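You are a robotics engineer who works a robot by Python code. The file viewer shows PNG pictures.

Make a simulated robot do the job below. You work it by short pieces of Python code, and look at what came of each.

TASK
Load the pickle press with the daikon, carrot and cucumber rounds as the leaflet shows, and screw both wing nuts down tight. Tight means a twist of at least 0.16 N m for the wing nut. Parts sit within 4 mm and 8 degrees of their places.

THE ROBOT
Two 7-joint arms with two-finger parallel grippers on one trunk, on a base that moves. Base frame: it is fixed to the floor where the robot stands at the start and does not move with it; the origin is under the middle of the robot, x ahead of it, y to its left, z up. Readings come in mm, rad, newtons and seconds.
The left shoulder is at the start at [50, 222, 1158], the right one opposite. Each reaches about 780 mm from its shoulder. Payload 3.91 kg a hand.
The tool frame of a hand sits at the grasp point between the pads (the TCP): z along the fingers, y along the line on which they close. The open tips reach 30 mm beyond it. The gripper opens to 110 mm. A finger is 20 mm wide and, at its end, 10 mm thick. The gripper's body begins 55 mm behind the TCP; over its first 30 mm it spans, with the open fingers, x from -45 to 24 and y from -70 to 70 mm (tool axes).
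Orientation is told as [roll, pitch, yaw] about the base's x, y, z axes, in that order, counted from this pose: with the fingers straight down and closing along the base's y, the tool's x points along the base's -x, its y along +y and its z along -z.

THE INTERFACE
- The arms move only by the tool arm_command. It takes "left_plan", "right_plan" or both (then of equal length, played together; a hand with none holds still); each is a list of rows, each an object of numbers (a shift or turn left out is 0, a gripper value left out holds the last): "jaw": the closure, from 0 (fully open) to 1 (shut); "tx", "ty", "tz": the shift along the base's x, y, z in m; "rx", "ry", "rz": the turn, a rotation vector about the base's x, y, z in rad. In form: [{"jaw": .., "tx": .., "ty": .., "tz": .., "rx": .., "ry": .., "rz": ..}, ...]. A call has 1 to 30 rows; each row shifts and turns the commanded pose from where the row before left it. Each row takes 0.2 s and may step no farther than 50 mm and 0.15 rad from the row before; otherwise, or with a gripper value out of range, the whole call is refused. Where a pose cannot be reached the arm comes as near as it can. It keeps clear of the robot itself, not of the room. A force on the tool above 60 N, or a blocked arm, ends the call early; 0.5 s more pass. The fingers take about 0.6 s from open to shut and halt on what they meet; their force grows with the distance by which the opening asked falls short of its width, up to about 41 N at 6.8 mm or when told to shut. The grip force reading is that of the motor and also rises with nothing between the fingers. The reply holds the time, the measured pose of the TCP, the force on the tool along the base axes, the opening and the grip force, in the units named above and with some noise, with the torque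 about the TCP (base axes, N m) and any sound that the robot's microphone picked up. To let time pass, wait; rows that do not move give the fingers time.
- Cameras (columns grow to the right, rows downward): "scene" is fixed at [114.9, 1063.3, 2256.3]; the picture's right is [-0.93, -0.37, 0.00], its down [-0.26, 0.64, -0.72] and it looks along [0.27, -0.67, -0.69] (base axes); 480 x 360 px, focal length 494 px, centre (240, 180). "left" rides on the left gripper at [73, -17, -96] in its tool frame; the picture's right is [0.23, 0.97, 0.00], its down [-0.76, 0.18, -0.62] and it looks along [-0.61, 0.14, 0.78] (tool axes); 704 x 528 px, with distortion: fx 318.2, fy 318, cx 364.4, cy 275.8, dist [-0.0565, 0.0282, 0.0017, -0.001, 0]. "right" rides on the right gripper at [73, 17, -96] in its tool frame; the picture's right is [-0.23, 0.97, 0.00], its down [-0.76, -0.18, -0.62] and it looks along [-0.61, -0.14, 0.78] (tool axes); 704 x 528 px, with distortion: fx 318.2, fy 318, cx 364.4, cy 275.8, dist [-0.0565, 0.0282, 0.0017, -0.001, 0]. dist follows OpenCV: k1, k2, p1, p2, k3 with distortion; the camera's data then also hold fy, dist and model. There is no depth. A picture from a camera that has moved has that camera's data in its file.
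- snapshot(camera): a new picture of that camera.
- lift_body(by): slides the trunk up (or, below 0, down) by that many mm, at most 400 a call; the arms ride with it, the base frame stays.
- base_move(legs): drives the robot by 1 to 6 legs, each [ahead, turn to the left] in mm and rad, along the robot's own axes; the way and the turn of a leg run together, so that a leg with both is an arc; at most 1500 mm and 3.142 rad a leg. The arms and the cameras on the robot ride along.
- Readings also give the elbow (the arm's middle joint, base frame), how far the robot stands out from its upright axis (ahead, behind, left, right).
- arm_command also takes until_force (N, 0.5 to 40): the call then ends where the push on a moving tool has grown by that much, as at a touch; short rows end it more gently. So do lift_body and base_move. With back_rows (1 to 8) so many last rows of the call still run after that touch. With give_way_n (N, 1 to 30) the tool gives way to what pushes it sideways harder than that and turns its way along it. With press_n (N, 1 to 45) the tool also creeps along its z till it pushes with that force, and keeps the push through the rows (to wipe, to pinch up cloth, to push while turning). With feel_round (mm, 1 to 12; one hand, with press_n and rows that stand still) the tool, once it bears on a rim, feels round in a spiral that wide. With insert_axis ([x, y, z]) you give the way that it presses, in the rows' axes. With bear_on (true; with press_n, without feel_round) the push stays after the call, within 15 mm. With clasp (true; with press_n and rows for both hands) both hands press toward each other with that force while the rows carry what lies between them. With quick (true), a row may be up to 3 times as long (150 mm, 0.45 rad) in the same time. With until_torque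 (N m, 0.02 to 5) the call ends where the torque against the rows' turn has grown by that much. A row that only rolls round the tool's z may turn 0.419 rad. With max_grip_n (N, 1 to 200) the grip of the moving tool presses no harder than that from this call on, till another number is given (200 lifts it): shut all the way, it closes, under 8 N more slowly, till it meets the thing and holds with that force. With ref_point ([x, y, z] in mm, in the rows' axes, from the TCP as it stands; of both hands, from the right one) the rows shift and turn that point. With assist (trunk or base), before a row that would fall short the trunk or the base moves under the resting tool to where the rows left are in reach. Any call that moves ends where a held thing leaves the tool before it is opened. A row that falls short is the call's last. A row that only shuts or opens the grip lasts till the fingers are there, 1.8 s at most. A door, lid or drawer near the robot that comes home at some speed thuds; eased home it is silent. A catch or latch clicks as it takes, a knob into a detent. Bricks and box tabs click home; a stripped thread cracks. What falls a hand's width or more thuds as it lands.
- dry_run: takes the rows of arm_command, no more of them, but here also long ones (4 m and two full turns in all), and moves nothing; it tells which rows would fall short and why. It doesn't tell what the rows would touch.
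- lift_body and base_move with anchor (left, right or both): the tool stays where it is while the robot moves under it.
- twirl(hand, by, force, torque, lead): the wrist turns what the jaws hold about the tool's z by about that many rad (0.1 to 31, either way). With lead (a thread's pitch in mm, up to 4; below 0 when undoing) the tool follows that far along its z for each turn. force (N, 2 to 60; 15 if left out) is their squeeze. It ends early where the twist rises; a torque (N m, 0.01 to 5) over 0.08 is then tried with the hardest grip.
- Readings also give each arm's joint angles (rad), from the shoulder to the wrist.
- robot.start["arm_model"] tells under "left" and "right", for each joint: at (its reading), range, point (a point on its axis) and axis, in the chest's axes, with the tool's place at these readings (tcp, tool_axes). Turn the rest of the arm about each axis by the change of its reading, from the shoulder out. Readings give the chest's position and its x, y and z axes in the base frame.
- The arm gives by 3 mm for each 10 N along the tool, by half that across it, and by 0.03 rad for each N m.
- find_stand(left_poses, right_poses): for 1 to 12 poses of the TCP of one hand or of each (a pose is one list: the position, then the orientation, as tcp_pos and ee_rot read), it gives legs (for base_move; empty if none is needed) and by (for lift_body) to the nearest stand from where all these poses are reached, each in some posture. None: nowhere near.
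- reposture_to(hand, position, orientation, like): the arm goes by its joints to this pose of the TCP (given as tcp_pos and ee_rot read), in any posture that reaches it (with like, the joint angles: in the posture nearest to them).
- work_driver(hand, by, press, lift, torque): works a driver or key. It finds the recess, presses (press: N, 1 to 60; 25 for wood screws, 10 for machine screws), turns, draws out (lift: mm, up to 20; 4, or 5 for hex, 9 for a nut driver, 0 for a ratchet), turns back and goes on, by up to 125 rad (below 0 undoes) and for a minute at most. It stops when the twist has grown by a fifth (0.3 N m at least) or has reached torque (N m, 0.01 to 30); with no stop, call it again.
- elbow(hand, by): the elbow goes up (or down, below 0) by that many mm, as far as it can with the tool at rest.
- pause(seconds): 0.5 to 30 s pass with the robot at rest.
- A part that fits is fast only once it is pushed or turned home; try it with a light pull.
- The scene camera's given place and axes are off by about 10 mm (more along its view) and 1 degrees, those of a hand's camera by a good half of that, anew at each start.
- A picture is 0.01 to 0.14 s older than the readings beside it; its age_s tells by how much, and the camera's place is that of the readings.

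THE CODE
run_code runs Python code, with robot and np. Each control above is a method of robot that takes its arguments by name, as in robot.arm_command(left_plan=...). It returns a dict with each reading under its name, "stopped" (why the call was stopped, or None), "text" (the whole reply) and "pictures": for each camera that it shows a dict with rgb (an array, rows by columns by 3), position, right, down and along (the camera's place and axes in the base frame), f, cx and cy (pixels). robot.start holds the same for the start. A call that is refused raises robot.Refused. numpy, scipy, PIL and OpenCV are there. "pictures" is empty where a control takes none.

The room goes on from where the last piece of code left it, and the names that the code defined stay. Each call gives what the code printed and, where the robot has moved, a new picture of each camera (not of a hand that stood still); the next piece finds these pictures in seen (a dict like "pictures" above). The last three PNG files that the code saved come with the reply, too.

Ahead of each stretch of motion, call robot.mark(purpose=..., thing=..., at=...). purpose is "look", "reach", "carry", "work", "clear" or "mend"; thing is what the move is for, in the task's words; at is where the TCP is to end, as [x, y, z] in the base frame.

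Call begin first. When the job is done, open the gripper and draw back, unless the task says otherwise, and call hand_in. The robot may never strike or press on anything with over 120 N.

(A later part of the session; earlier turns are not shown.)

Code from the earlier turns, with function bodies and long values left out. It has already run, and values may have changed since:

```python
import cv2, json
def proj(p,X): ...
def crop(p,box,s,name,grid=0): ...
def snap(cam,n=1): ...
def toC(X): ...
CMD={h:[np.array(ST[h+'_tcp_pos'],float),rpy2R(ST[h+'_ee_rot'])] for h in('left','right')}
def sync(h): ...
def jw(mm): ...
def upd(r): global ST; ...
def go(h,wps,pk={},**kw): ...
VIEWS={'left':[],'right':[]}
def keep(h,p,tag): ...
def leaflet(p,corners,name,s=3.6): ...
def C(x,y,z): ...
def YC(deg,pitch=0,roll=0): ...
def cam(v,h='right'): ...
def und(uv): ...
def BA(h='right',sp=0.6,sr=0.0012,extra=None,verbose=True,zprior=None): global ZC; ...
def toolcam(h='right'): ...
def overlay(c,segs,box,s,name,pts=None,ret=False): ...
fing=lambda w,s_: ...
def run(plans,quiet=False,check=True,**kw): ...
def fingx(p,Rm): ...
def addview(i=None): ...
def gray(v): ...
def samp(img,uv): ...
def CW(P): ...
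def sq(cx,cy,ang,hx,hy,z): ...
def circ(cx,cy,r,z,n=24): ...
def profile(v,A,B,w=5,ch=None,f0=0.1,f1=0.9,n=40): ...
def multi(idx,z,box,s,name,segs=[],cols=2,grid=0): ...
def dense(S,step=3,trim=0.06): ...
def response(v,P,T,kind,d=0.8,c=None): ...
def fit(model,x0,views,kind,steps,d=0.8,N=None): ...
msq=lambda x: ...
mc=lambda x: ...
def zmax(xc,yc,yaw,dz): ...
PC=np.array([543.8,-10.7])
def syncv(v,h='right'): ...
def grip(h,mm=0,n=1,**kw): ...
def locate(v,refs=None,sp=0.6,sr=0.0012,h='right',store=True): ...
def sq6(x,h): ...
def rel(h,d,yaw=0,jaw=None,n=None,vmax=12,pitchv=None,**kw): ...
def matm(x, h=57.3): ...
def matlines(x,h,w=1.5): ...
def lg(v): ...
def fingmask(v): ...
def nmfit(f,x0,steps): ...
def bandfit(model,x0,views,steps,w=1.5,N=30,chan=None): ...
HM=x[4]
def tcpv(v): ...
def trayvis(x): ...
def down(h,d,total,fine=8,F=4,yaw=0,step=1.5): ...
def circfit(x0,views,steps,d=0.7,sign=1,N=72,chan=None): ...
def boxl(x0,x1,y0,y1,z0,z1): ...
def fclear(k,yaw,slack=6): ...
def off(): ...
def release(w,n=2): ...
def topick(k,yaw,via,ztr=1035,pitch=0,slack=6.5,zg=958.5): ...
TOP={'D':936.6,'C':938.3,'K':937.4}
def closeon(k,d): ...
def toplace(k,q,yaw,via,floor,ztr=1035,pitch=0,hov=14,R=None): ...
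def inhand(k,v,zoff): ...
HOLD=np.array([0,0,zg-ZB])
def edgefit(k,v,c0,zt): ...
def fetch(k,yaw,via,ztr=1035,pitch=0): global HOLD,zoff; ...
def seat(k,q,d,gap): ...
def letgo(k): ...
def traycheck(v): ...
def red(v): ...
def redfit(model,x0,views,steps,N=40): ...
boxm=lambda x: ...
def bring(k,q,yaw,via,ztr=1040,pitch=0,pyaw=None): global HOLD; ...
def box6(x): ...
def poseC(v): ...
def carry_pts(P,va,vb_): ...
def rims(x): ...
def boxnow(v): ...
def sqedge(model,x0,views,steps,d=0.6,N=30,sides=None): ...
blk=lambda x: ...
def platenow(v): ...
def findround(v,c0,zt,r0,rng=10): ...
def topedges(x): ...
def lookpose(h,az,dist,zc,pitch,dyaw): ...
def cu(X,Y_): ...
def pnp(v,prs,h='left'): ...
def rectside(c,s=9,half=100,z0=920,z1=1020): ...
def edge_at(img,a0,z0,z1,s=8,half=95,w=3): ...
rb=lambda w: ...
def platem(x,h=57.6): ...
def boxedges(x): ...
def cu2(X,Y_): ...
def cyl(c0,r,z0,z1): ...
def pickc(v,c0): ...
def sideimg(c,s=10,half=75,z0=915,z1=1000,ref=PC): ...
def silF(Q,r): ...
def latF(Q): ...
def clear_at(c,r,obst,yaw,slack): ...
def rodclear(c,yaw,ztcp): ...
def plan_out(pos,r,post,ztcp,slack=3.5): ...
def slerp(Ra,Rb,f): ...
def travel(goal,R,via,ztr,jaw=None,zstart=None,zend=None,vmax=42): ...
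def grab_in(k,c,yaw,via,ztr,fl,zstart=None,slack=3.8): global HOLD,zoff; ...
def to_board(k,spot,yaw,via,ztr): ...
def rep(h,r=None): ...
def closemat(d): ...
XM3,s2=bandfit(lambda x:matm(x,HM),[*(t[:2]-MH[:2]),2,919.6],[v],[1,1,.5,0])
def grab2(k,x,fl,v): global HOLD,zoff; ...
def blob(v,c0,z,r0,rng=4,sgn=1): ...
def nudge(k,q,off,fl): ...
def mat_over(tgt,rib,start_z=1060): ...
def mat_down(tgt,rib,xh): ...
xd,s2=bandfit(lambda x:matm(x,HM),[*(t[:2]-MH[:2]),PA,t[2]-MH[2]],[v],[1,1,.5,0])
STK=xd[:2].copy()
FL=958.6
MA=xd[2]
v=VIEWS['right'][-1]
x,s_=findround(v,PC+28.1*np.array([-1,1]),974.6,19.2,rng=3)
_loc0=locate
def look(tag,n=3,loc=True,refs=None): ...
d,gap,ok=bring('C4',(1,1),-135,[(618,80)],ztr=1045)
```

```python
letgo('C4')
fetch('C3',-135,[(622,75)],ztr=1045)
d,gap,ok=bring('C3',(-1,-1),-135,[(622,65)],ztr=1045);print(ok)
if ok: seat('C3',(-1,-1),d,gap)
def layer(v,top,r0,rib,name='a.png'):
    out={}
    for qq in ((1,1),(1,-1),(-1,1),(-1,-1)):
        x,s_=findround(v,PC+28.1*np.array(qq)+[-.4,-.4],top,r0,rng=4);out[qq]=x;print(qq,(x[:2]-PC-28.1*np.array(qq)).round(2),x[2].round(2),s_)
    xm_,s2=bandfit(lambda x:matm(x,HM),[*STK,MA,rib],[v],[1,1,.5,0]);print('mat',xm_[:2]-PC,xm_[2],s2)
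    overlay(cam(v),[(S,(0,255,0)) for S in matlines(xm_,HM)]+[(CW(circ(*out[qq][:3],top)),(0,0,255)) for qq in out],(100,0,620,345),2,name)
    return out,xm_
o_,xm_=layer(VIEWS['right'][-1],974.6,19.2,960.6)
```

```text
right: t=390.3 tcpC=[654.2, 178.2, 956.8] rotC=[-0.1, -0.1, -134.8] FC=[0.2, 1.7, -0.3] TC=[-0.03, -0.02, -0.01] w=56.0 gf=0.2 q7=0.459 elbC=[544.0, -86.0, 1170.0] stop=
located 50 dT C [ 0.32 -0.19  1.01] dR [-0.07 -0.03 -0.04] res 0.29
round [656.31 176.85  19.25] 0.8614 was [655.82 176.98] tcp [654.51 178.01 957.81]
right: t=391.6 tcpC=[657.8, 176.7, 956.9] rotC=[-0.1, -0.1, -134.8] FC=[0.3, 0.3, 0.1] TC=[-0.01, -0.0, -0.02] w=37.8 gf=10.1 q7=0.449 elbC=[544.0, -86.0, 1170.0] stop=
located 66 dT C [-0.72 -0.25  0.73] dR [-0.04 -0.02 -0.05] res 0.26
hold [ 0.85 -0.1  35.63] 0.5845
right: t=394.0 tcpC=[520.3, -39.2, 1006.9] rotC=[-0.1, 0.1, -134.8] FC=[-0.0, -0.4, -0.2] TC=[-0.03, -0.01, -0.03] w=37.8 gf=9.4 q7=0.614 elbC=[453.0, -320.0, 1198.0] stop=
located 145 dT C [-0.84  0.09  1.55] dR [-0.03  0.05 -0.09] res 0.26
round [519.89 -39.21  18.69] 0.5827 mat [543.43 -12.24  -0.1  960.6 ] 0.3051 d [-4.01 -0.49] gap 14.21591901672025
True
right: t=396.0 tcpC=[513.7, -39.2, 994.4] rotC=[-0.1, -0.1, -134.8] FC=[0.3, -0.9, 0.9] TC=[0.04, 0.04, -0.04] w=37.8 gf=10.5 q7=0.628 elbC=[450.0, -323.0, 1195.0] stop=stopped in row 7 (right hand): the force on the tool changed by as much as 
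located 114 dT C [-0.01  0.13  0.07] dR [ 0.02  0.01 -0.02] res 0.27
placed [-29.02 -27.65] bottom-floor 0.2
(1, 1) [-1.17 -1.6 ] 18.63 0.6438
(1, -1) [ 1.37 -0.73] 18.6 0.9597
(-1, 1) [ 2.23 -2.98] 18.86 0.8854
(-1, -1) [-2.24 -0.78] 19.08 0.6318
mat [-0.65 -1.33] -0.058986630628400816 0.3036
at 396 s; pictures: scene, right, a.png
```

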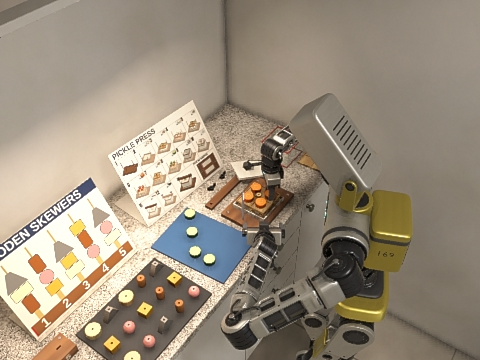

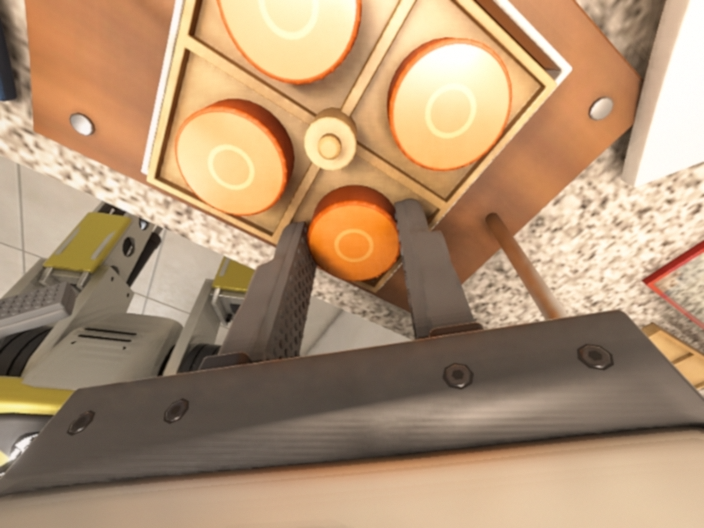

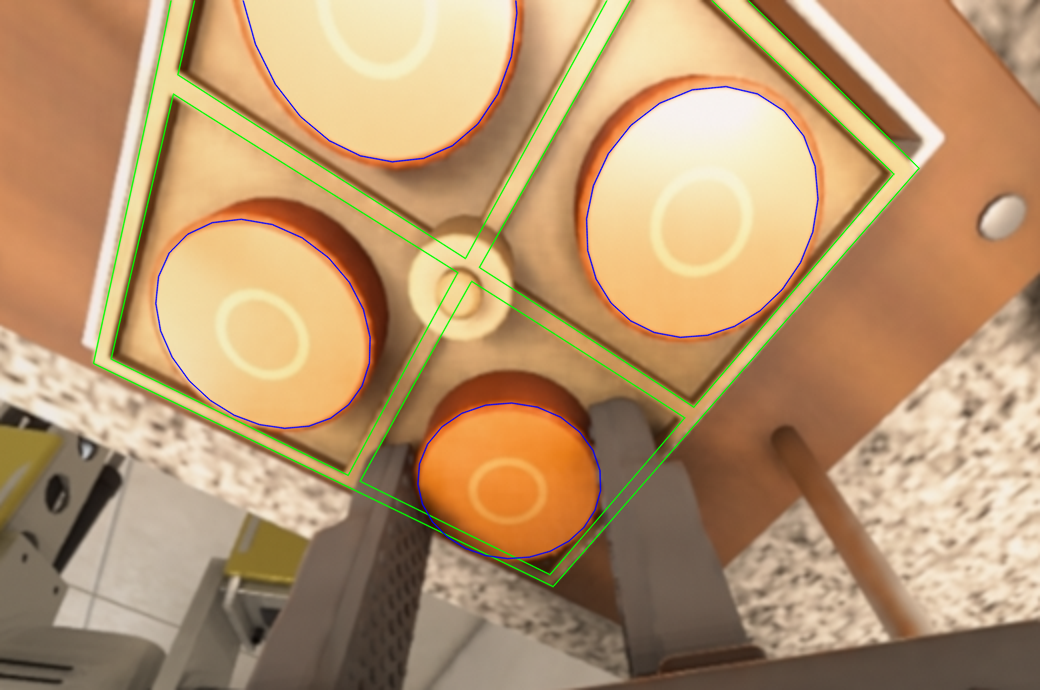

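```python
def ringfit(views,c0,z0,r0=6.0,fz=True,rng=4,w=1.0):
    N=48;a=np.linspace(0,2*np.pi,N,endpoint=False);U=np.c_[np.cos(a),np.sin(a),0*a]
    cs=[cam(v) for v in views];gs=[np.log(cv2.GaussianBlur(v['rgb'].astype(np.float32)[...,1:].sum(2),(0,0),.6)+10) for v in views]
    def f(x):
        o=np.array([x[0],x[1],x[3]]);t=0
        for c,g in zip(cs,gs):
            s=[samp(g,proj(c,CW(o+U*(x[2]+dr)))) for dr in(-w*1.3,0,w*1.3)]
            t+=np.tanh((2*s[1]-s[0]-s[2])/0.12).mean()
        return t/len(cs)
    _,dx,dy,r_=max((f([c0[0]+dx,c0[1]+dy,r_,z0]),dx,dy,r_) for dx in np.arange(-rng,rng+.1,.6) for dy in np.arange(-rng,rng+.1,.6) for r_ in (r0-.6,r0,r0+.6))
    return nmfit(f,[c0[0]+dx,c0[1]+dy,r_,z0],[.3,.3,.2,.5 if fz else 0])
V=VIEWS['right'];tg={w['tag']:w for w in V}
for qq,names in {(-1,1):['C2down','C1over','C1down','C3over','C3down'],(1,-1):['C1down','C3over','C3down'],(1,1):['C4down','C3over','C3down'],(-1,-1):['C3down']}.items():
    n0=PC+28.1*np.array(qq)
    for n in names:
        x,s_=ringfit([tg[n]],o_[qq][:2],974.6,6.5,fz=False,rng=2.4);print(qq,n,(x[:2]-n0).round(2),x[2:].round(2),s_,'cam',(toC(cam(tg[n])['position'])-[*n0,974.6]).round())
    if len(names)>1:
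        x,s_=ringfit([tg[n] for n in names],o_[qq][:2],974.2,6.5,rng=2.4);print('   all',(x[:2]-n0).round(2),x[2:].round(2),s_)
multi([tg[n] for n in ['C2down','C1down','C4down','C3down']],974.6,(480,610,-75,55),4.5,'a.png',segs=[(circ(*(PC+28.1*np.array(qq)),r_,974.6),(0,0,255)) for qq in o_ for r_ in (19.4,0.5)])
```

```text
(-1, 1) C2down [ 1.4  -2.69] [  7.36 974.6 ] 0.9927 cam [-35.  62. 114.]
(-1, 1) C1over [ 1.36 -2.7 ] [  7.7 974.6] 0.6897 cam [ 22.   4. 125.]
(-1, 1) C1down [ 1.8  -2.66] [  7.74 974.6 ] 0.6928 cam [ 24.   6. 111.]
(-1, 1) C3over [ 1.52 -2.95] [  7.36 974.6 ] 0.9724 cam [ 66. -23. 127.]
(-1, 1) C3down [ 1.57 -2.77] [  7.34 974.6 ] 0.9658 cam [ 61. -22. 113.]
   all [ 1.35 -2.85] [  7.49 974.28] 0.8539
(1, -1) C1down [ 1.5  -0.73] [  7.36 974.6 ] 0.9919 cam [-33.  62. 111.]
(1, -1) C3over [ 1.4  -0.98] [  7.35 974.6 ] 0.9342 cam [ 10.  34. 127.]
(1, -1) C3down [ 1.44 -0.75] [  7.36 974.6 ] 0.8923 cam [  4.  34. 113.]
   all [ 1.42 -0.78] [  7.33 974.8 ] 0.9378
(1, 1) C4down [-1.52 -1.36] [  7.35 974.6 ] 0.9983 cam [ 62.  33. 113.]
(1, 1) C3over [-1.52 -1.49] [  7.34 974.6 ] 0.7222 cam [ 10. -23. 127.]
(1, 1) C3down [-1.2  -1.11] [  7.55 974.6 ] 0.5285 cam [  4. -22. 113.]
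   all [-1.45 -1.44] [  7.32 975.1 ] 0.7446
(-1, -1) C3down [-3.43 -1.13] [  7.37 974.6 ] 0.9974 cam [ 61.  34. 113.]
at 396 s; pictures: a.png
```

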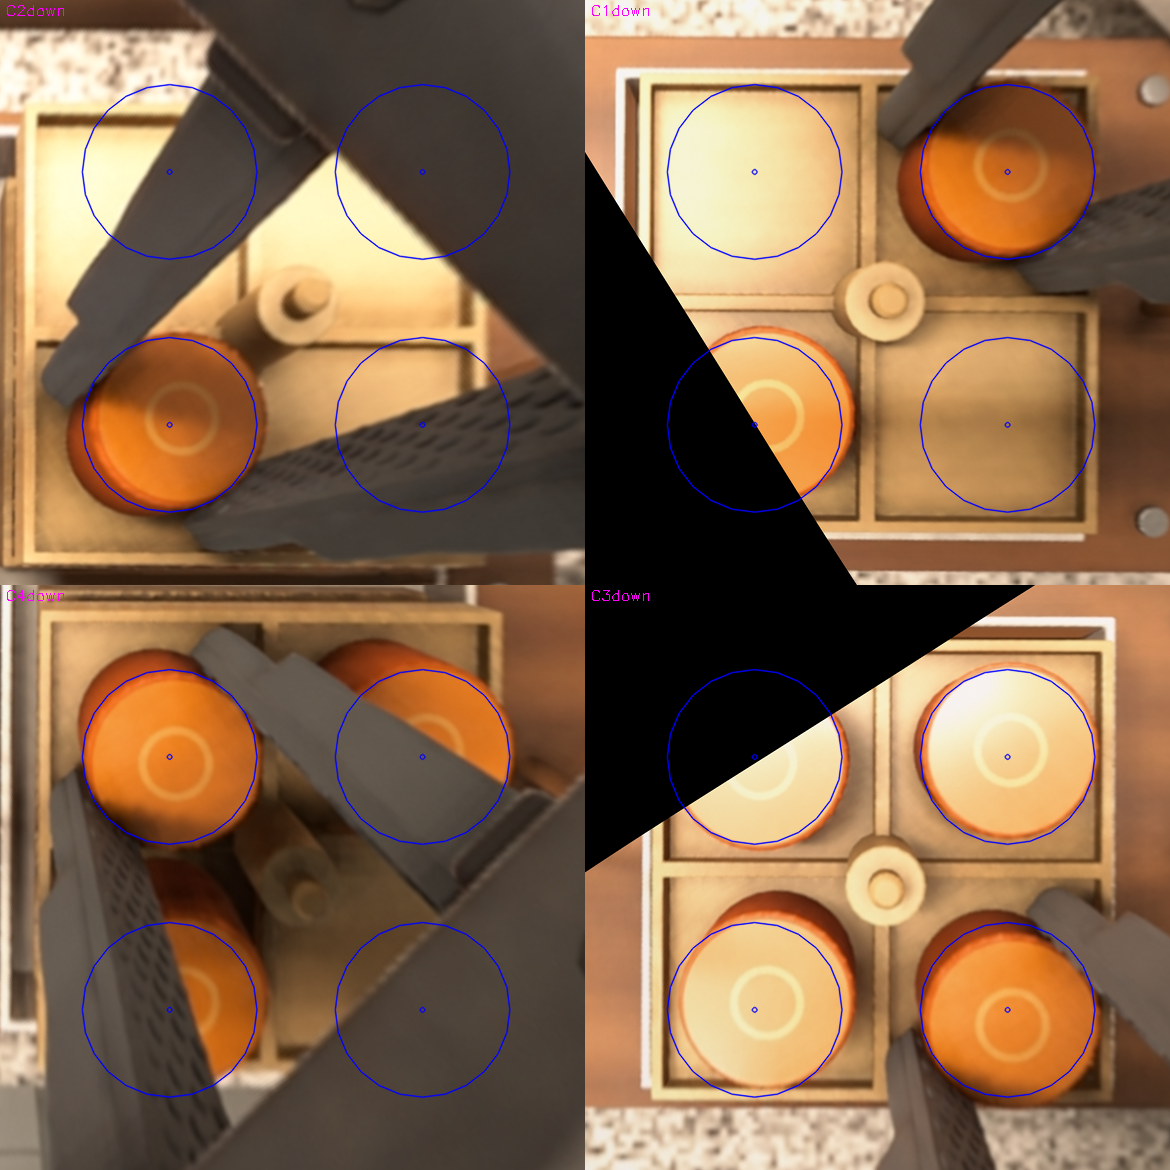

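```python
edgefit0=edgefit
RING={'C':7.35,'K':7.35}
def edgefit(k,v,c0,zt):
    xe,s_=edgefit0(k,v,c0,zt)
    if k[0] in RING:
        x,s2=ringfit([v],xe[:2],zt,RING[k[0]],fz=False,rng=2.4)
        if s2>0.5: return np.array([x[0],x[1],xe[2]]),s2
        print('ring weak',s2)
    return xe,s_
for n in ('K1in','K2in','K4in','K4board'):
    w=tg[n];zt=998.1 if n.endswith('in') else TOP['K'];xe,s_=edgefit0('K',w,tcpv(w)[:2],zt);x,s2=ringfit([w],xe[:2],zt,7.2,fz=False,rng=2.4);print(n,xe,x,s2)
v=VIEWS['right'][-1];t=tcpv(v);xe,s_=edgefit('C3',v,t[:2]-HOLD[:2],974.6);HOLD[:2]=t[:2]-xe[:2];HOLD[2]=t[2]-FL;zoff=t[2]-974.6;print(HOLD,s_)
robot.mark(purpose="carry",thing="carrot round",at=C(*(PC-28.1),994.4).tolist())
nudge('C3',(-1,-1),np.array([-.4,-.6]),958.6)
```

```text
K1in [572.26   8.67  18.57] [572.45   8.73   7.36 998.1 ] 0.9702
K2in [514.82 -48.81  18.56] [514.55 -49.     7.38 998.1 ] 0.953
K4in [515.49   8.12  18.34] [515.51   7.77   7.38 998.1 ] 0.9646
K4board [533.26 301.55  18.36] [533.11 301.36   7.38 937.4 ] 0.9644
[ 1.45  0.83 35.87] 0.9974
shift [3.03 0.53]
located 114 dT C [ 0.85  0.33 -0.26] dR [-0.    0.   -0.03] res 0.31
left [0.61 0.8 ] 0.9973 gap 2.27028380570232
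right: t=398.0 tcpC=[516.2, -39.7, 995.4] rotC=[-0.1, -0.1, -134.8] FC=[-1.0, -0.2, -0.1] TC=[0.02, -0.01, 0.01] w=37.8 gf=10.2 q7=0.62 elbC=[451.0, -320.0, 1195.0] stop=stopped in row 4 (right hand): the force on the tool changed by as much as 
located 118 dT C [ 0.8   0.93 -0.84] dR [ 0.02 -0.   -0.04] res 0.3
now [-0.16 -0.77] 0.9973 gap 0.08984371516623924
at 398 s; pictures: scene, right
```

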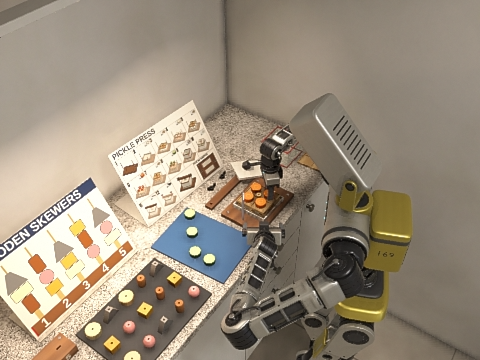

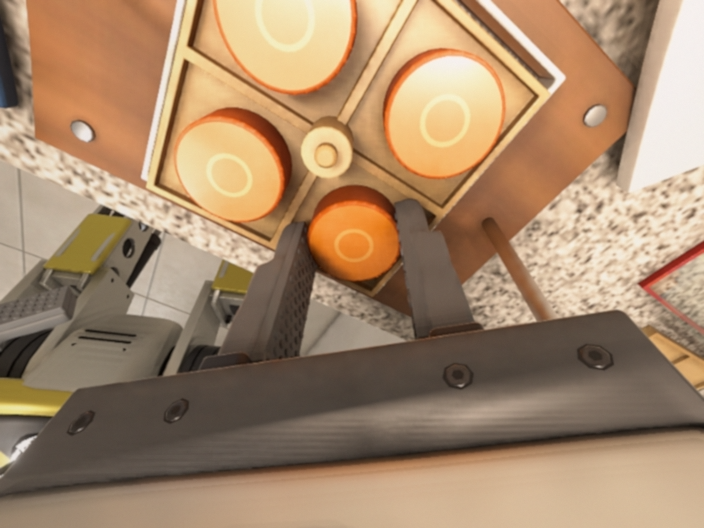

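```python
q=(-1,1);c0=PC+28.1*np.array(q)+[1.4,-2.8]
CP={(1,1):PC+28.1+[-1.45,-1.4],(-1,-1):PC-28.1+[-.2,-.8]}
print(rodclear(c0,-48,994.4),clear_at(c0,19.4,[(p_,19.4) for p_ in CP.values()]+[(STK,9)],-48,3.0))
letgo('C3')
robot.mark(purpose="mend",thing="carrot round",at=C(*c0,994.4).tolist())
p=toC(CMD['right'][0])
r=go('right',[(C(*p[:2],1035),),(C(*c0,1035),YC(-48)),(C(*c0,1009),)],pk=dict(blend=10,vmax=35),quiet=True);assert not r['bad']
v=look('C2in2');t=tcpv(v);x,s_=ringfit([v],c0,974.6,7.35,fz=False,rng=2.4);print(x[:2]-PC-28.1*np.array(q),s_,t[:2]-x[:2],t[2]);assert s_>0.6 and np.linalg.norm(x[:2]-c0)<1.5
syncv(v)
grab2('C2',x,958.6,v)
nudge('C2',q,np.array([-.4,-.6]),958.6)
```

```text
16.203745275351277 6.427117473114944
located 284 dT C [ 0.46  1.02 -0.04] dR [-0.02  0.04  0.15] res 0.2
[ 1.46 -2.76] 0.9941 [-0.93  0.22] 1007.55677245641
grip 37.6 11.8 [0.61 0.45 0.4 ]
located 267 dT C [-1.16 -1.12  1.41] dR [-0.01  0.02  0.03] res 0.2
hold [ 0.05  0.54 36.01] 0.9945
shift [-1.84  2.06]
located 277 dT C [ 0.81 -0.42 -0.06] dR [-0.01  0.    0.06] res 0.21
left [-0.01 -0.4 ] 0.995 gap 2.4325122120030755
right: t=406.4 tcpC=[515.5, 17.2, 994.1] rotC=[-0.2, -0.1, -48.3] FC=[-0.8, -0.2, 0.7] TC=[-0.04, 0.02, -0.02] w=37.6 gf=11.5 q7=-0.74 elbC=[491.0, -271.0, 1183.0] stop=stopped in row 4 (right hand): the force on the tool changed by as much as 
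located 262 dT C [0.12 0.31 0.51] dR [-0.01 -0.01  0.04] res 0.18
now [-0.12 -0.48] 0.9946 gap -0.0032771118981145264
at 406 s; pictures: scene, right
```

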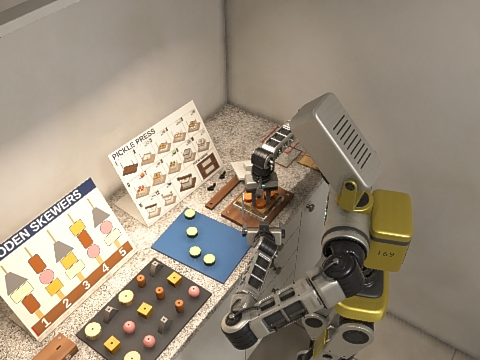

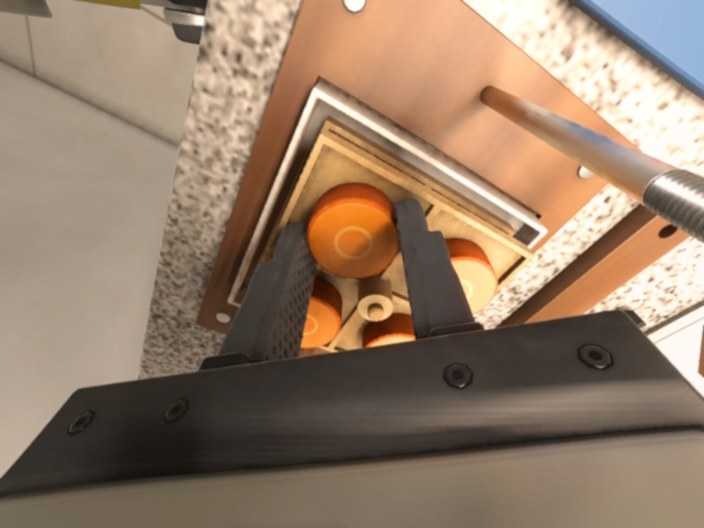

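```python
letgo('C2')
robot.mark(purpose="reach",thing="mat",at=C(*XM3[:2],952.7).tolist())
p=toC(CMD['right'][0])
r=go('right',[(C(*p[:2],1040),),(C(545,-25,1065),YC(-45),jw(32))],pk=dict(blend=15,vmax=40),quiet=True);assert not r['bad']
v=look('Cchk');CF={}
for qq in ((1,1),(1,-1),(-1,1),(-1,-1)):
    n0=PC+28.1*np.array(qq);x,s_=ringfit([v],n0+[-.3,-.7],974.6,7.35,fz=False,rng=3);CF[qq]=x[:2]-n0;print(qq,CF[qq],s_)
XMb,s2=bandfit(lambda x:matm(x,HM),[*STK,MA,960.6],[v],[1,1,.5,0]);print('mat',XMb[:2]-PC,XMb[2],s2)
overlay(cam(v),[(S,(0,255,0)) for S in matlines(XMb,HM)]+[(CW(circ(*(PC+28.1*np.array(qq)+CF[qq]),7.35,974.6)),(0,0,255)) for qq in CF],(150,0,570,300),2.4,'a.png')
assert max(np.linalg.norm(o) for o in CF.values())<2.6
LC=keep('left',snap('left',4),'Lcarrot')
r=go('right',[(C(540,-45,1118),),(C(515,-165,1118),),(C(*XM3[:2],1030),),(C(*XM3[:2],955),)],pk=dict(blend=20,vmax=42),quiet=True);assert not r['bad']
v=look('m3in2',refs=[0,2,4,5]);t=tcpv(v)
xm,s2=bandfit(lambda x:matm(x,HM),[*XM3[:3],919.6],[v],[1,1,.5,0]);print(xm,s2,t)
assert s2>0.15 and np.linalg.norm(xm[:2]-t[:2])<4
r=closemat([xm[0]-t[0],xm[1]-t[1],952.6-t[2]])
v=look('m3g2',refs=[0,2,4,5]);t=tcpv(v);syncv(v)
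xm,s2=bandfit(lambda x:matm(x,HM),[*xm[:3],919.6],[v],[1,1,.5,0]);print(xm,s2,t)
MH=np.r_[t[:2]-xm[:2],t[2]-919.6];print(MH)
```

```text
located 475 dT C [-0.17 -0.19  0.79] dR [-0.04  0.02  0.07] res 0.23
(1, 1) [-1.35 -1.24] 0.879
(1, -1) [ 1.26 -1.25] 0.6773
(-1, 1) [ 0.08 -0.61] 0.981
(-1, -1) [-0.18 -0.7 ] 0.9918
mat [-0.89 -0.96] -0.32066279394920816 0.3768
located 139 dT C [0.6  2.06 0.41] dR [-0.    0.    0.09] res 0.12
[ 489.32 -363.9     2.03  919.6 ] 0.3152 [ 488.67 -362.62  953.41]
right: t=412.6 tcpC=[489.8, -366.2, 953.5] rotC=[0.4, 0.1, -45.1] FC=[-0.2, 0.1, 0.1] TC=[-0.01, -0.01, -0.03] w=16.7 gf=24.6 q7=-2.187 elbC=[213.0, -396.0, 1217.0] stop=
located 134 dT C [0.05 2.09 0.04] dR [ 0.01 -0.    0.08] res 0.13
[ 489.53 -363.78    1.99  919.6 ] 0.325 [ 489.82 -364.15  953.54]
[ 0.29 -0.37 33.94]
at 413 s; pictures: scene, right, a.png
```

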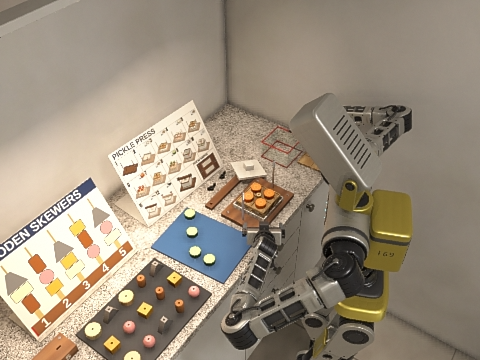

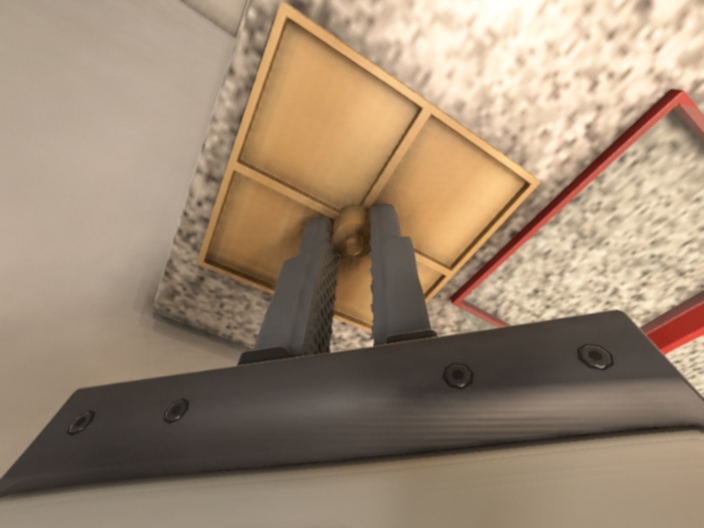

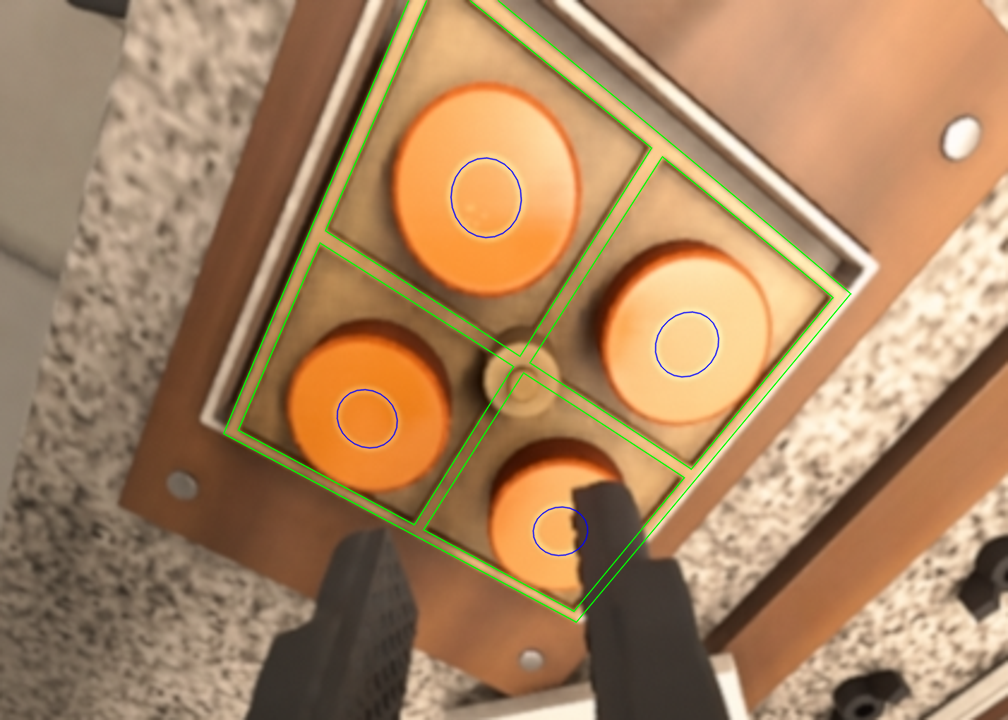

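```python
T3=PC+[-.7,-.8]
v,xh=mat_over(T3,984.5)
p=snap('left',3);crop(np.rot90(p['rgb'],2).copy(),(220,210,480,370),4,'b.png')
```

```text
right: t=416.2 tcpC=[543.9, -12.8, 1029.4] rotC=[0.4, -0.2, -47.2] FC=[-0.1, 0.9, 0.1] TC=[0.01, 0.0, -0.01] w=16.7 gf=24.5 q7=-0.913 elbC=[475.0, -290.0, 1184.0] stop=
located 319 dT C [-1.01  0.29 -0.82] dR [0.04 0.09 0.02] res 0.2
held [-1.19 -1.54] [ -0.11 994.63] 0.3115 tcp [ 542.89  -12.54 1028.58] off [ 0.28 -0.31]
at 416 s; pictures: scene, right, a.png, b.png
```

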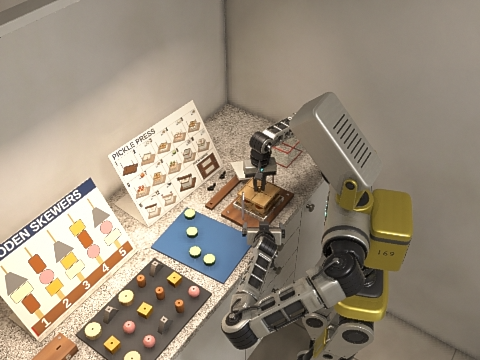

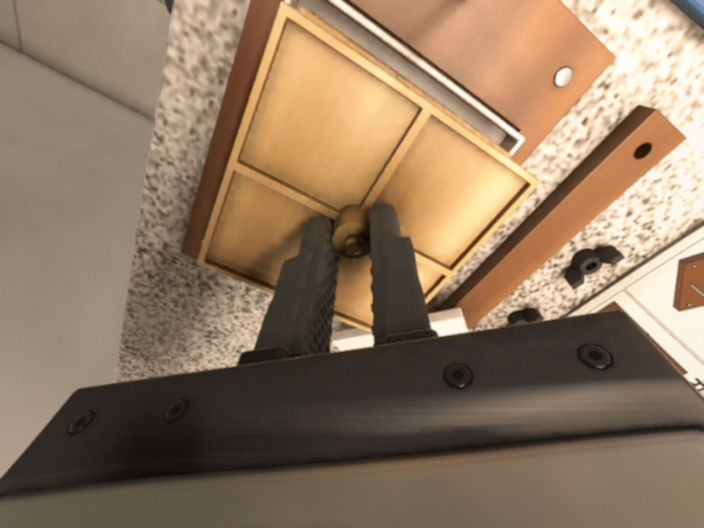

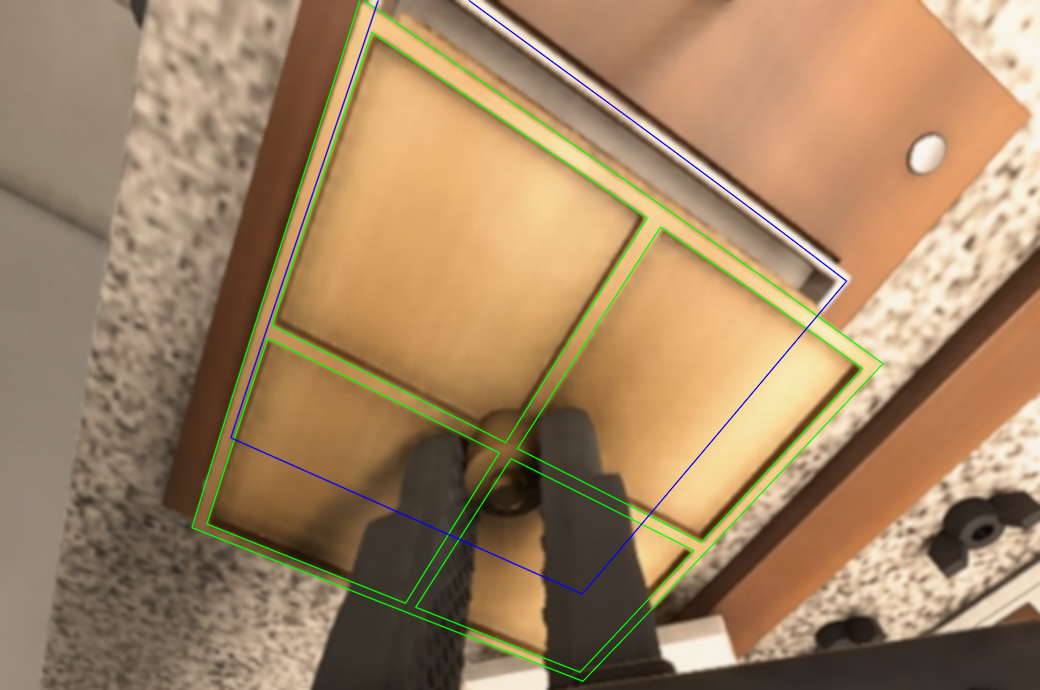

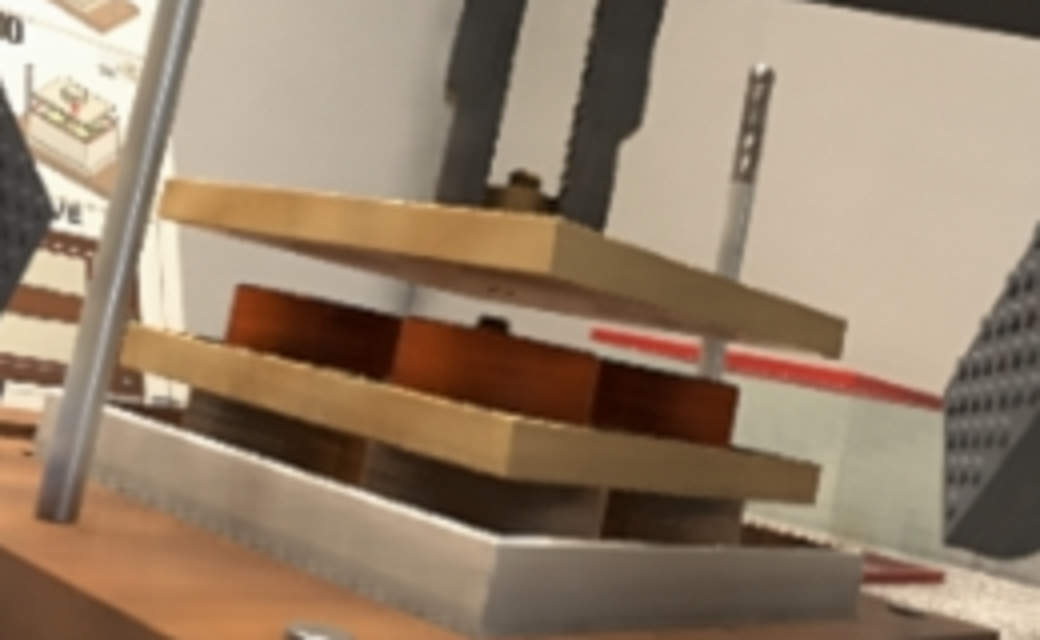

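```python
xd=mat_down(T3,984.5,xh)
p=snap('left',3);crop(np.rot90(p['rgb'],2).copy(),(220,210,480,370),4,'b.png')
```

```text
d [0.49 0.74]
right: t=417.9 tcpC=[543.8, -12.4, 1018.3] rotC=[0.3, 0.0, -47.1] FC=[-0.1, 0.3, 1.6] TC=[0.0, 0.0, -0.01] w=16.7 gf=23.6 q7=-0.918 elbC=[475.0, -294.0, 1178.0] stop=
located 302 dT C [-0.65 -0.27 -0.04] dR [-0.02 -0.01 -0.04] res 0.22
down [-1.1  -1.56] [ -0.2  984.32] 0.3216 above nominal -0.18325472438698398
at 418 s; pictures: scene, right, b.png
```

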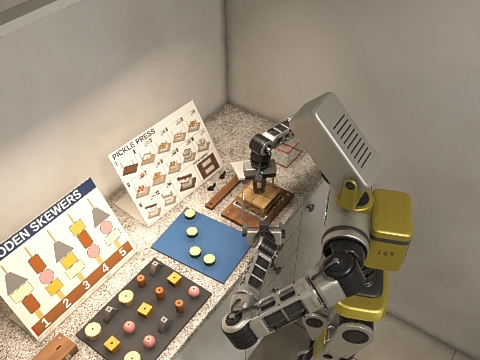

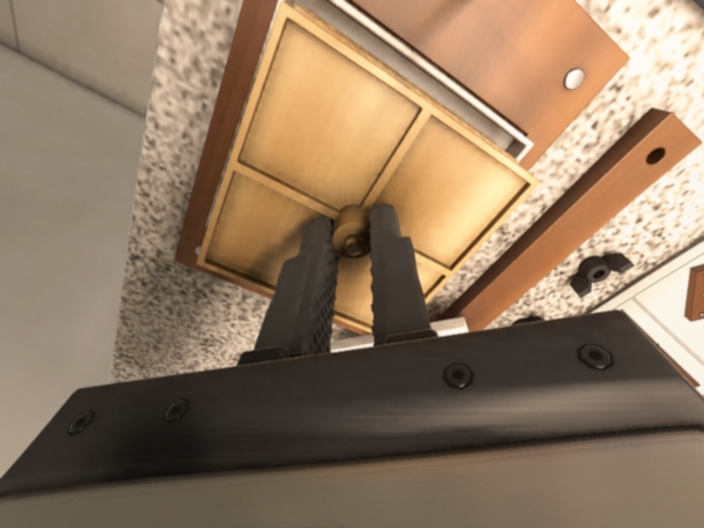

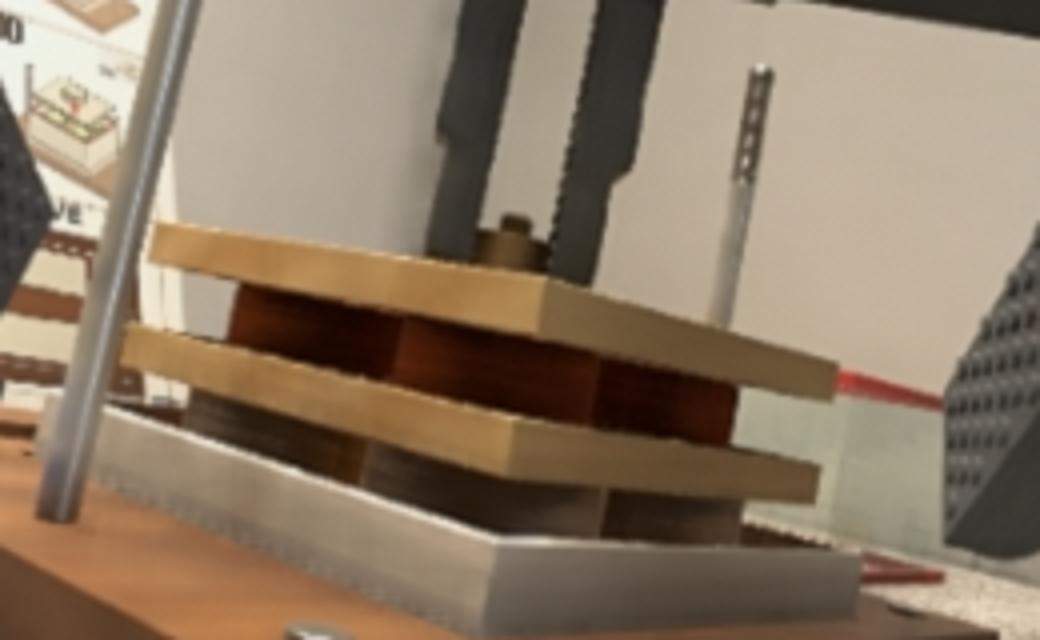

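```python
robot.mark(purpose="clear",thing="mat",at=(CMD['right'][0]+[0,0,45]).tolist())
release(30)
r=upd(robot.elbow(hand='right',by=35));rep('right');sync('right')
STK=xd[:2].copy();RIB=984.5;FL=982.5;MA=xd[2];BIAS=np.array([.7,1.0])
fetch('K4',-45,[(622,85)],ztr=1060)
d,gap,ok=bring('K4',(-1,1),-45,[(622,85)],ztr=1062);print(ok)
if ok: seat('K4',(-1,1),d,gap)
```

```text
right: t=419.7 tcpC=[543.5, -12.5, 1018.1] rotC=[0.3, 0.0, -47.1] FC=[-0.9, 0.6, -0.2] TC=[-0.0, 0.02, 0.04] w=29.9 gf=0.0 q7=-0.911 elbC=[474.0, -295.0, 1216.0] stop=
right: t=422.6 tcpC=[532.2, 300.8, 959.2] rotC=[-0.1, 0.2, -45.2] FC=[1.2, 0.6, -0.5] TC=[-0.0, 0.01, -0.03] w=54.7 gf=0.2 q7=-0.742 elbC=[526.0, 18.0, 1181.0] stop=
located 111 dT C [-0.99 -0.16  0.56] dR [0.02 0.03 0.06] res 0.17
round [533.57 301.24  18.58] 0.9618 was [533.24 301.58] tcp [531.19 300.61 959.76]
right: t=424.1 tcpC=[534.6, 302.4, 955.9] rotC=[-0.2, 0.2, -45.2] FC=[0.1, 0.1, 0.3] TC=[-0.01, 0.01, 0.0] w=38.2 gf=10.2 q7=-0.754 elbC=[525.0, 14.0, 1181.0] stop=
located 113 dT C [-0.36 -1.07  0.95] dR [0.02 0.04 0.04] res 0.16
hold [ 0.83 -0.05 34.85] 0.9673
right: t=427.0 tcpC=[515.8, 18.1, 1031.7] rotC=[-0.2, 0.2, -45.2] FC=[-0.3, 0.2, -0.1] TC=[-0.01, -0.01, 0.0] w=38.2 gf=9.9 q7=-0.791 elbC=[495.0, -270.0, 1216.0] stop=
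located 331 dT C [ 0.52 -0.21 -0.32] dR [-0.01  0.03  0.05] res 0.26
round [515.53  17.86  18.33] 0.9733 mat [542.43 -12.21  -0.1  984.5 ] 0.2084 d [-0.44 -0.91] gap 14.035900411339526
True
right: t=429.1 tcpC=[517.3, 15.5, 1016.6] rotC=[-0.2, 0.2, -45.2] FC=[0.8, -0.2, 0.7] TC=[0.02, 0.01, 0.03] w=38.2 gf=10.1 q7=-0.799 elbC=[496.0, -276.0, 1216.0] stop=stopped in row 8 (right hand): the force on the tool changed by as much as 
located 283 dT C [-0.6  -0.03  0.52] dR [-0.01  0.06  0.07] res 0.22
placed [-26.81  27.8 ] bottom-floor -0.2
at 429 s; pictures: scene, right, a.png
```

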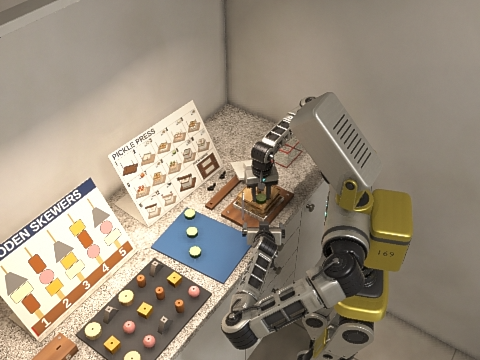

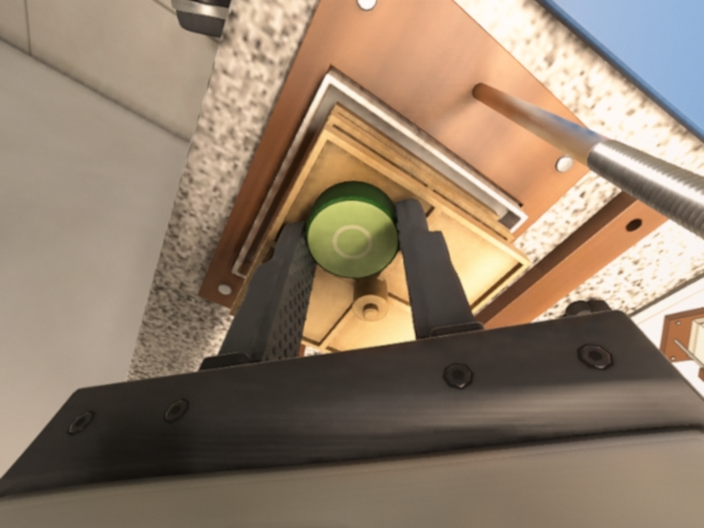

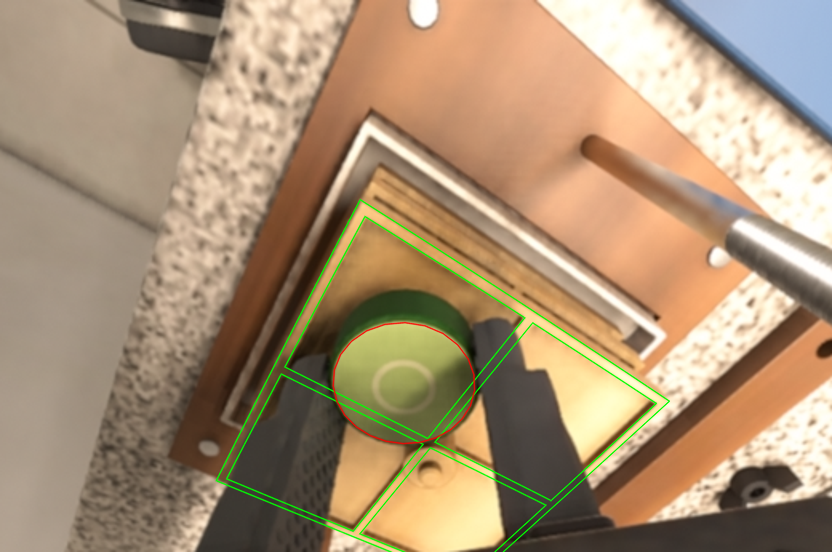

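```python
letgo('K4')
fetch('K3',-45,[(622,85)],ztr=1060)
d,gap,ok=bring('K3',(1,-1),-45,[(622,85)],ztr=1062);print(ok)
if ok: seat('K3',(1,-1),d,gap)
```

```text
right: t=433.1 tcpC=[593.5, 306.7, 957.4] rotC=[0.1, -0.4, -44.6] FC=[-0.6, 1.0, 0.2] TC=[0.03, -0.0, 0.0] w=54.0 gf=0.0 q7=-0.986 elbC=[518.0, 30.0, 1179.0] stop=
no granite  -> prior used
round [594.02 303.47  18.68] 0.9457 was [593.2  304.92] tcp [593.54 306.74 958.1 ]
right: t=434.6 tcpC=[592.5, 303.3, 955.2] rotC=[0.2, -0.4, -45.2] FC=[0.1, -0.9, 0.0] TC=[0.02, 0.0, 0.01] w=38.1 gf=8.3 q7=-0.969 elbC=[520.0, 25.0, 1184.0] stop=
no granite  -> prior used
hold [ 0.36 -0.24 33.9 ] 0.9562
right: t=437.4 tcpC=[571.1, -40.5, 1031.8] rotC=[0.2, -0.4, -45.2] FC=[0.7, 0.5, 0.1] TC=[0.0, -0.01, 0.02] w=38.1 gf=7.6 q7=-1.093 elbC=[462.0, -308.0, 1215.0] stop=
located 347 dT C [-0.18  0.47 -0.29] dR [-0.02  0.1   0.12] res 0.19
round [570.57 -39.74  18.28] 0.967 mat [542.76 -12.53  -0.12 984.5 ] 0.3155 d [0.93 0.06] gap 15.113545260982164
True
right: t=439.4 tcpC=[571.7, -39.6, 1016.7] rotC=[0.2, -0.4, -45.2] FC=[0.1, 0.6, 0.4] TC=[-0.04, -0.02, -0.04] w=38.1 gf=8.3 q7=-1.093 elbC=[465.0, -308.0, 1213.0] stop=stopped in row 7 (right hand): the force on the tool changed by as much as 
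located 317 dT C [-0.06  0.03  0.01] dR [-0.07  0.08  0.1 ] res 0.2
placed [ 28.66 -27.14] bottom-floor 0.3
at 439 s; pictures: scene, right, a.png
```

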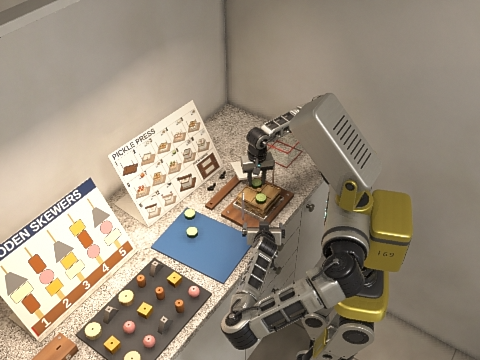

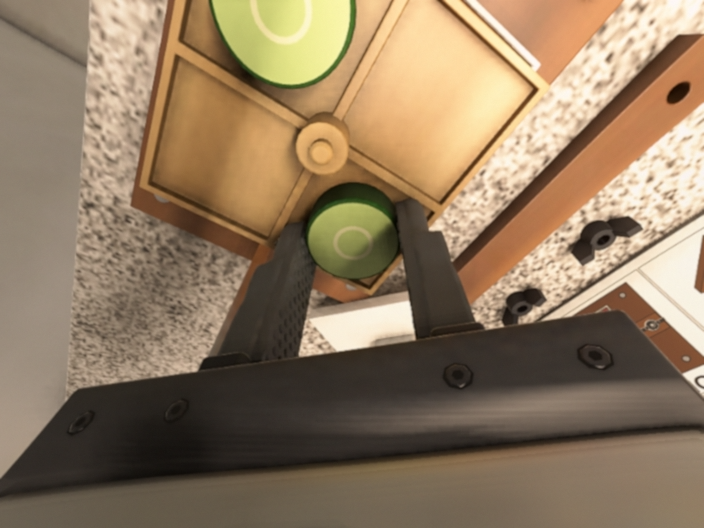

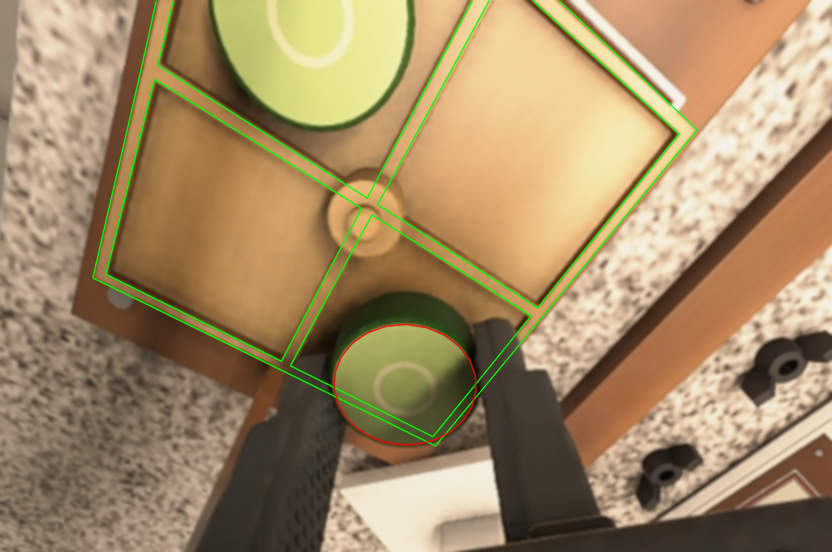

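```python
letgo('K3')
fetch('K2',-135,[(625,85)],ztr=1060)
d,gap,ok=bring('K2',(1,1),-135,[(622,85)],ztr=1062);print(ok)
if ok: seat('K2',(1,1),d,gap)
```

```text
right: t=443.9 tcpC=[656.6, 242.3, 957.9] rotC=[0.0, 0.0, -134.7] FC=[0.2, 0.1, -0.1] TC=[0.02, -0.04, -0.02] w=53.4 gf=0.1 q7=0.419 elbC=[536.0, -19.0, 1182.0] stop=
located 22 dT C [-1.45 -0.54  0.35] dR [-0.    0.03 -0.03] res 0.28
round [655.6  240.98  18.62] 0.9687 was [655.93 240.75] tcp [655.16 241.8  958.25]
right: t=445.3 tcpC=[656.2, 240.2, 957.9] rotC=[0.0, 0.0, -134.7] FC=[0.1, -0.1, 0.3] TC=[0.01, -0.01, -0.02] w=38.1 gf=9.1 q7=0.417 elbC=[534.0, -23.0, 1184.0] stop=
located 27 dT C [-0.4   0.09  0.1 ] dR [-0.01  0.01 -0.01] res 0.25
hold [ 0.12 -0.23 36.  ] 0.976
right: t=447.8 tcpC=[572.0, 16.4, 1032.2] rotC=[0.0, 0.0, -134.7] FC=[-0.6, -1.0, 0.0] TC=[0.04, -0.02, -0.02] w=38.1 gf=9.0 q7=0.599 elbC=[501.0, -261.0, 1218.0] stop=
located 169 dT C [0.29 1.21 0.8 ] dR [ 0.05 -0.01  0.03] res 0.25
round [572.13  17.88  18.46] 0.9773 mat [543.13 -11.92  -0.01 984.5 ] 0.1653 d [-0.2  -0.71] gap 14.499665203237782
True
right: t=449.9 tcpC=[571.3, 16.6, 1017.4] rotC=[0.0, 0.0, -134.7] FC=[-0.5, -0.2, 0.5] TC=[0.03, -0.04, 0.02] w=38.1 gf=10.0 q7=0.597 elbC=[498.0, -265.0, 1213.0] stop=stopped in row 8 (right hand): the force on the tool changed by as much as 
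located 144 dT C [ 0.78 -0.28  1.04] dR [ 0.05 -0.02  0.03] res 0.22
placed [29.26 28.83] bottom-floor -0.1
at 450 s; pictures: scene, right, a.png
```

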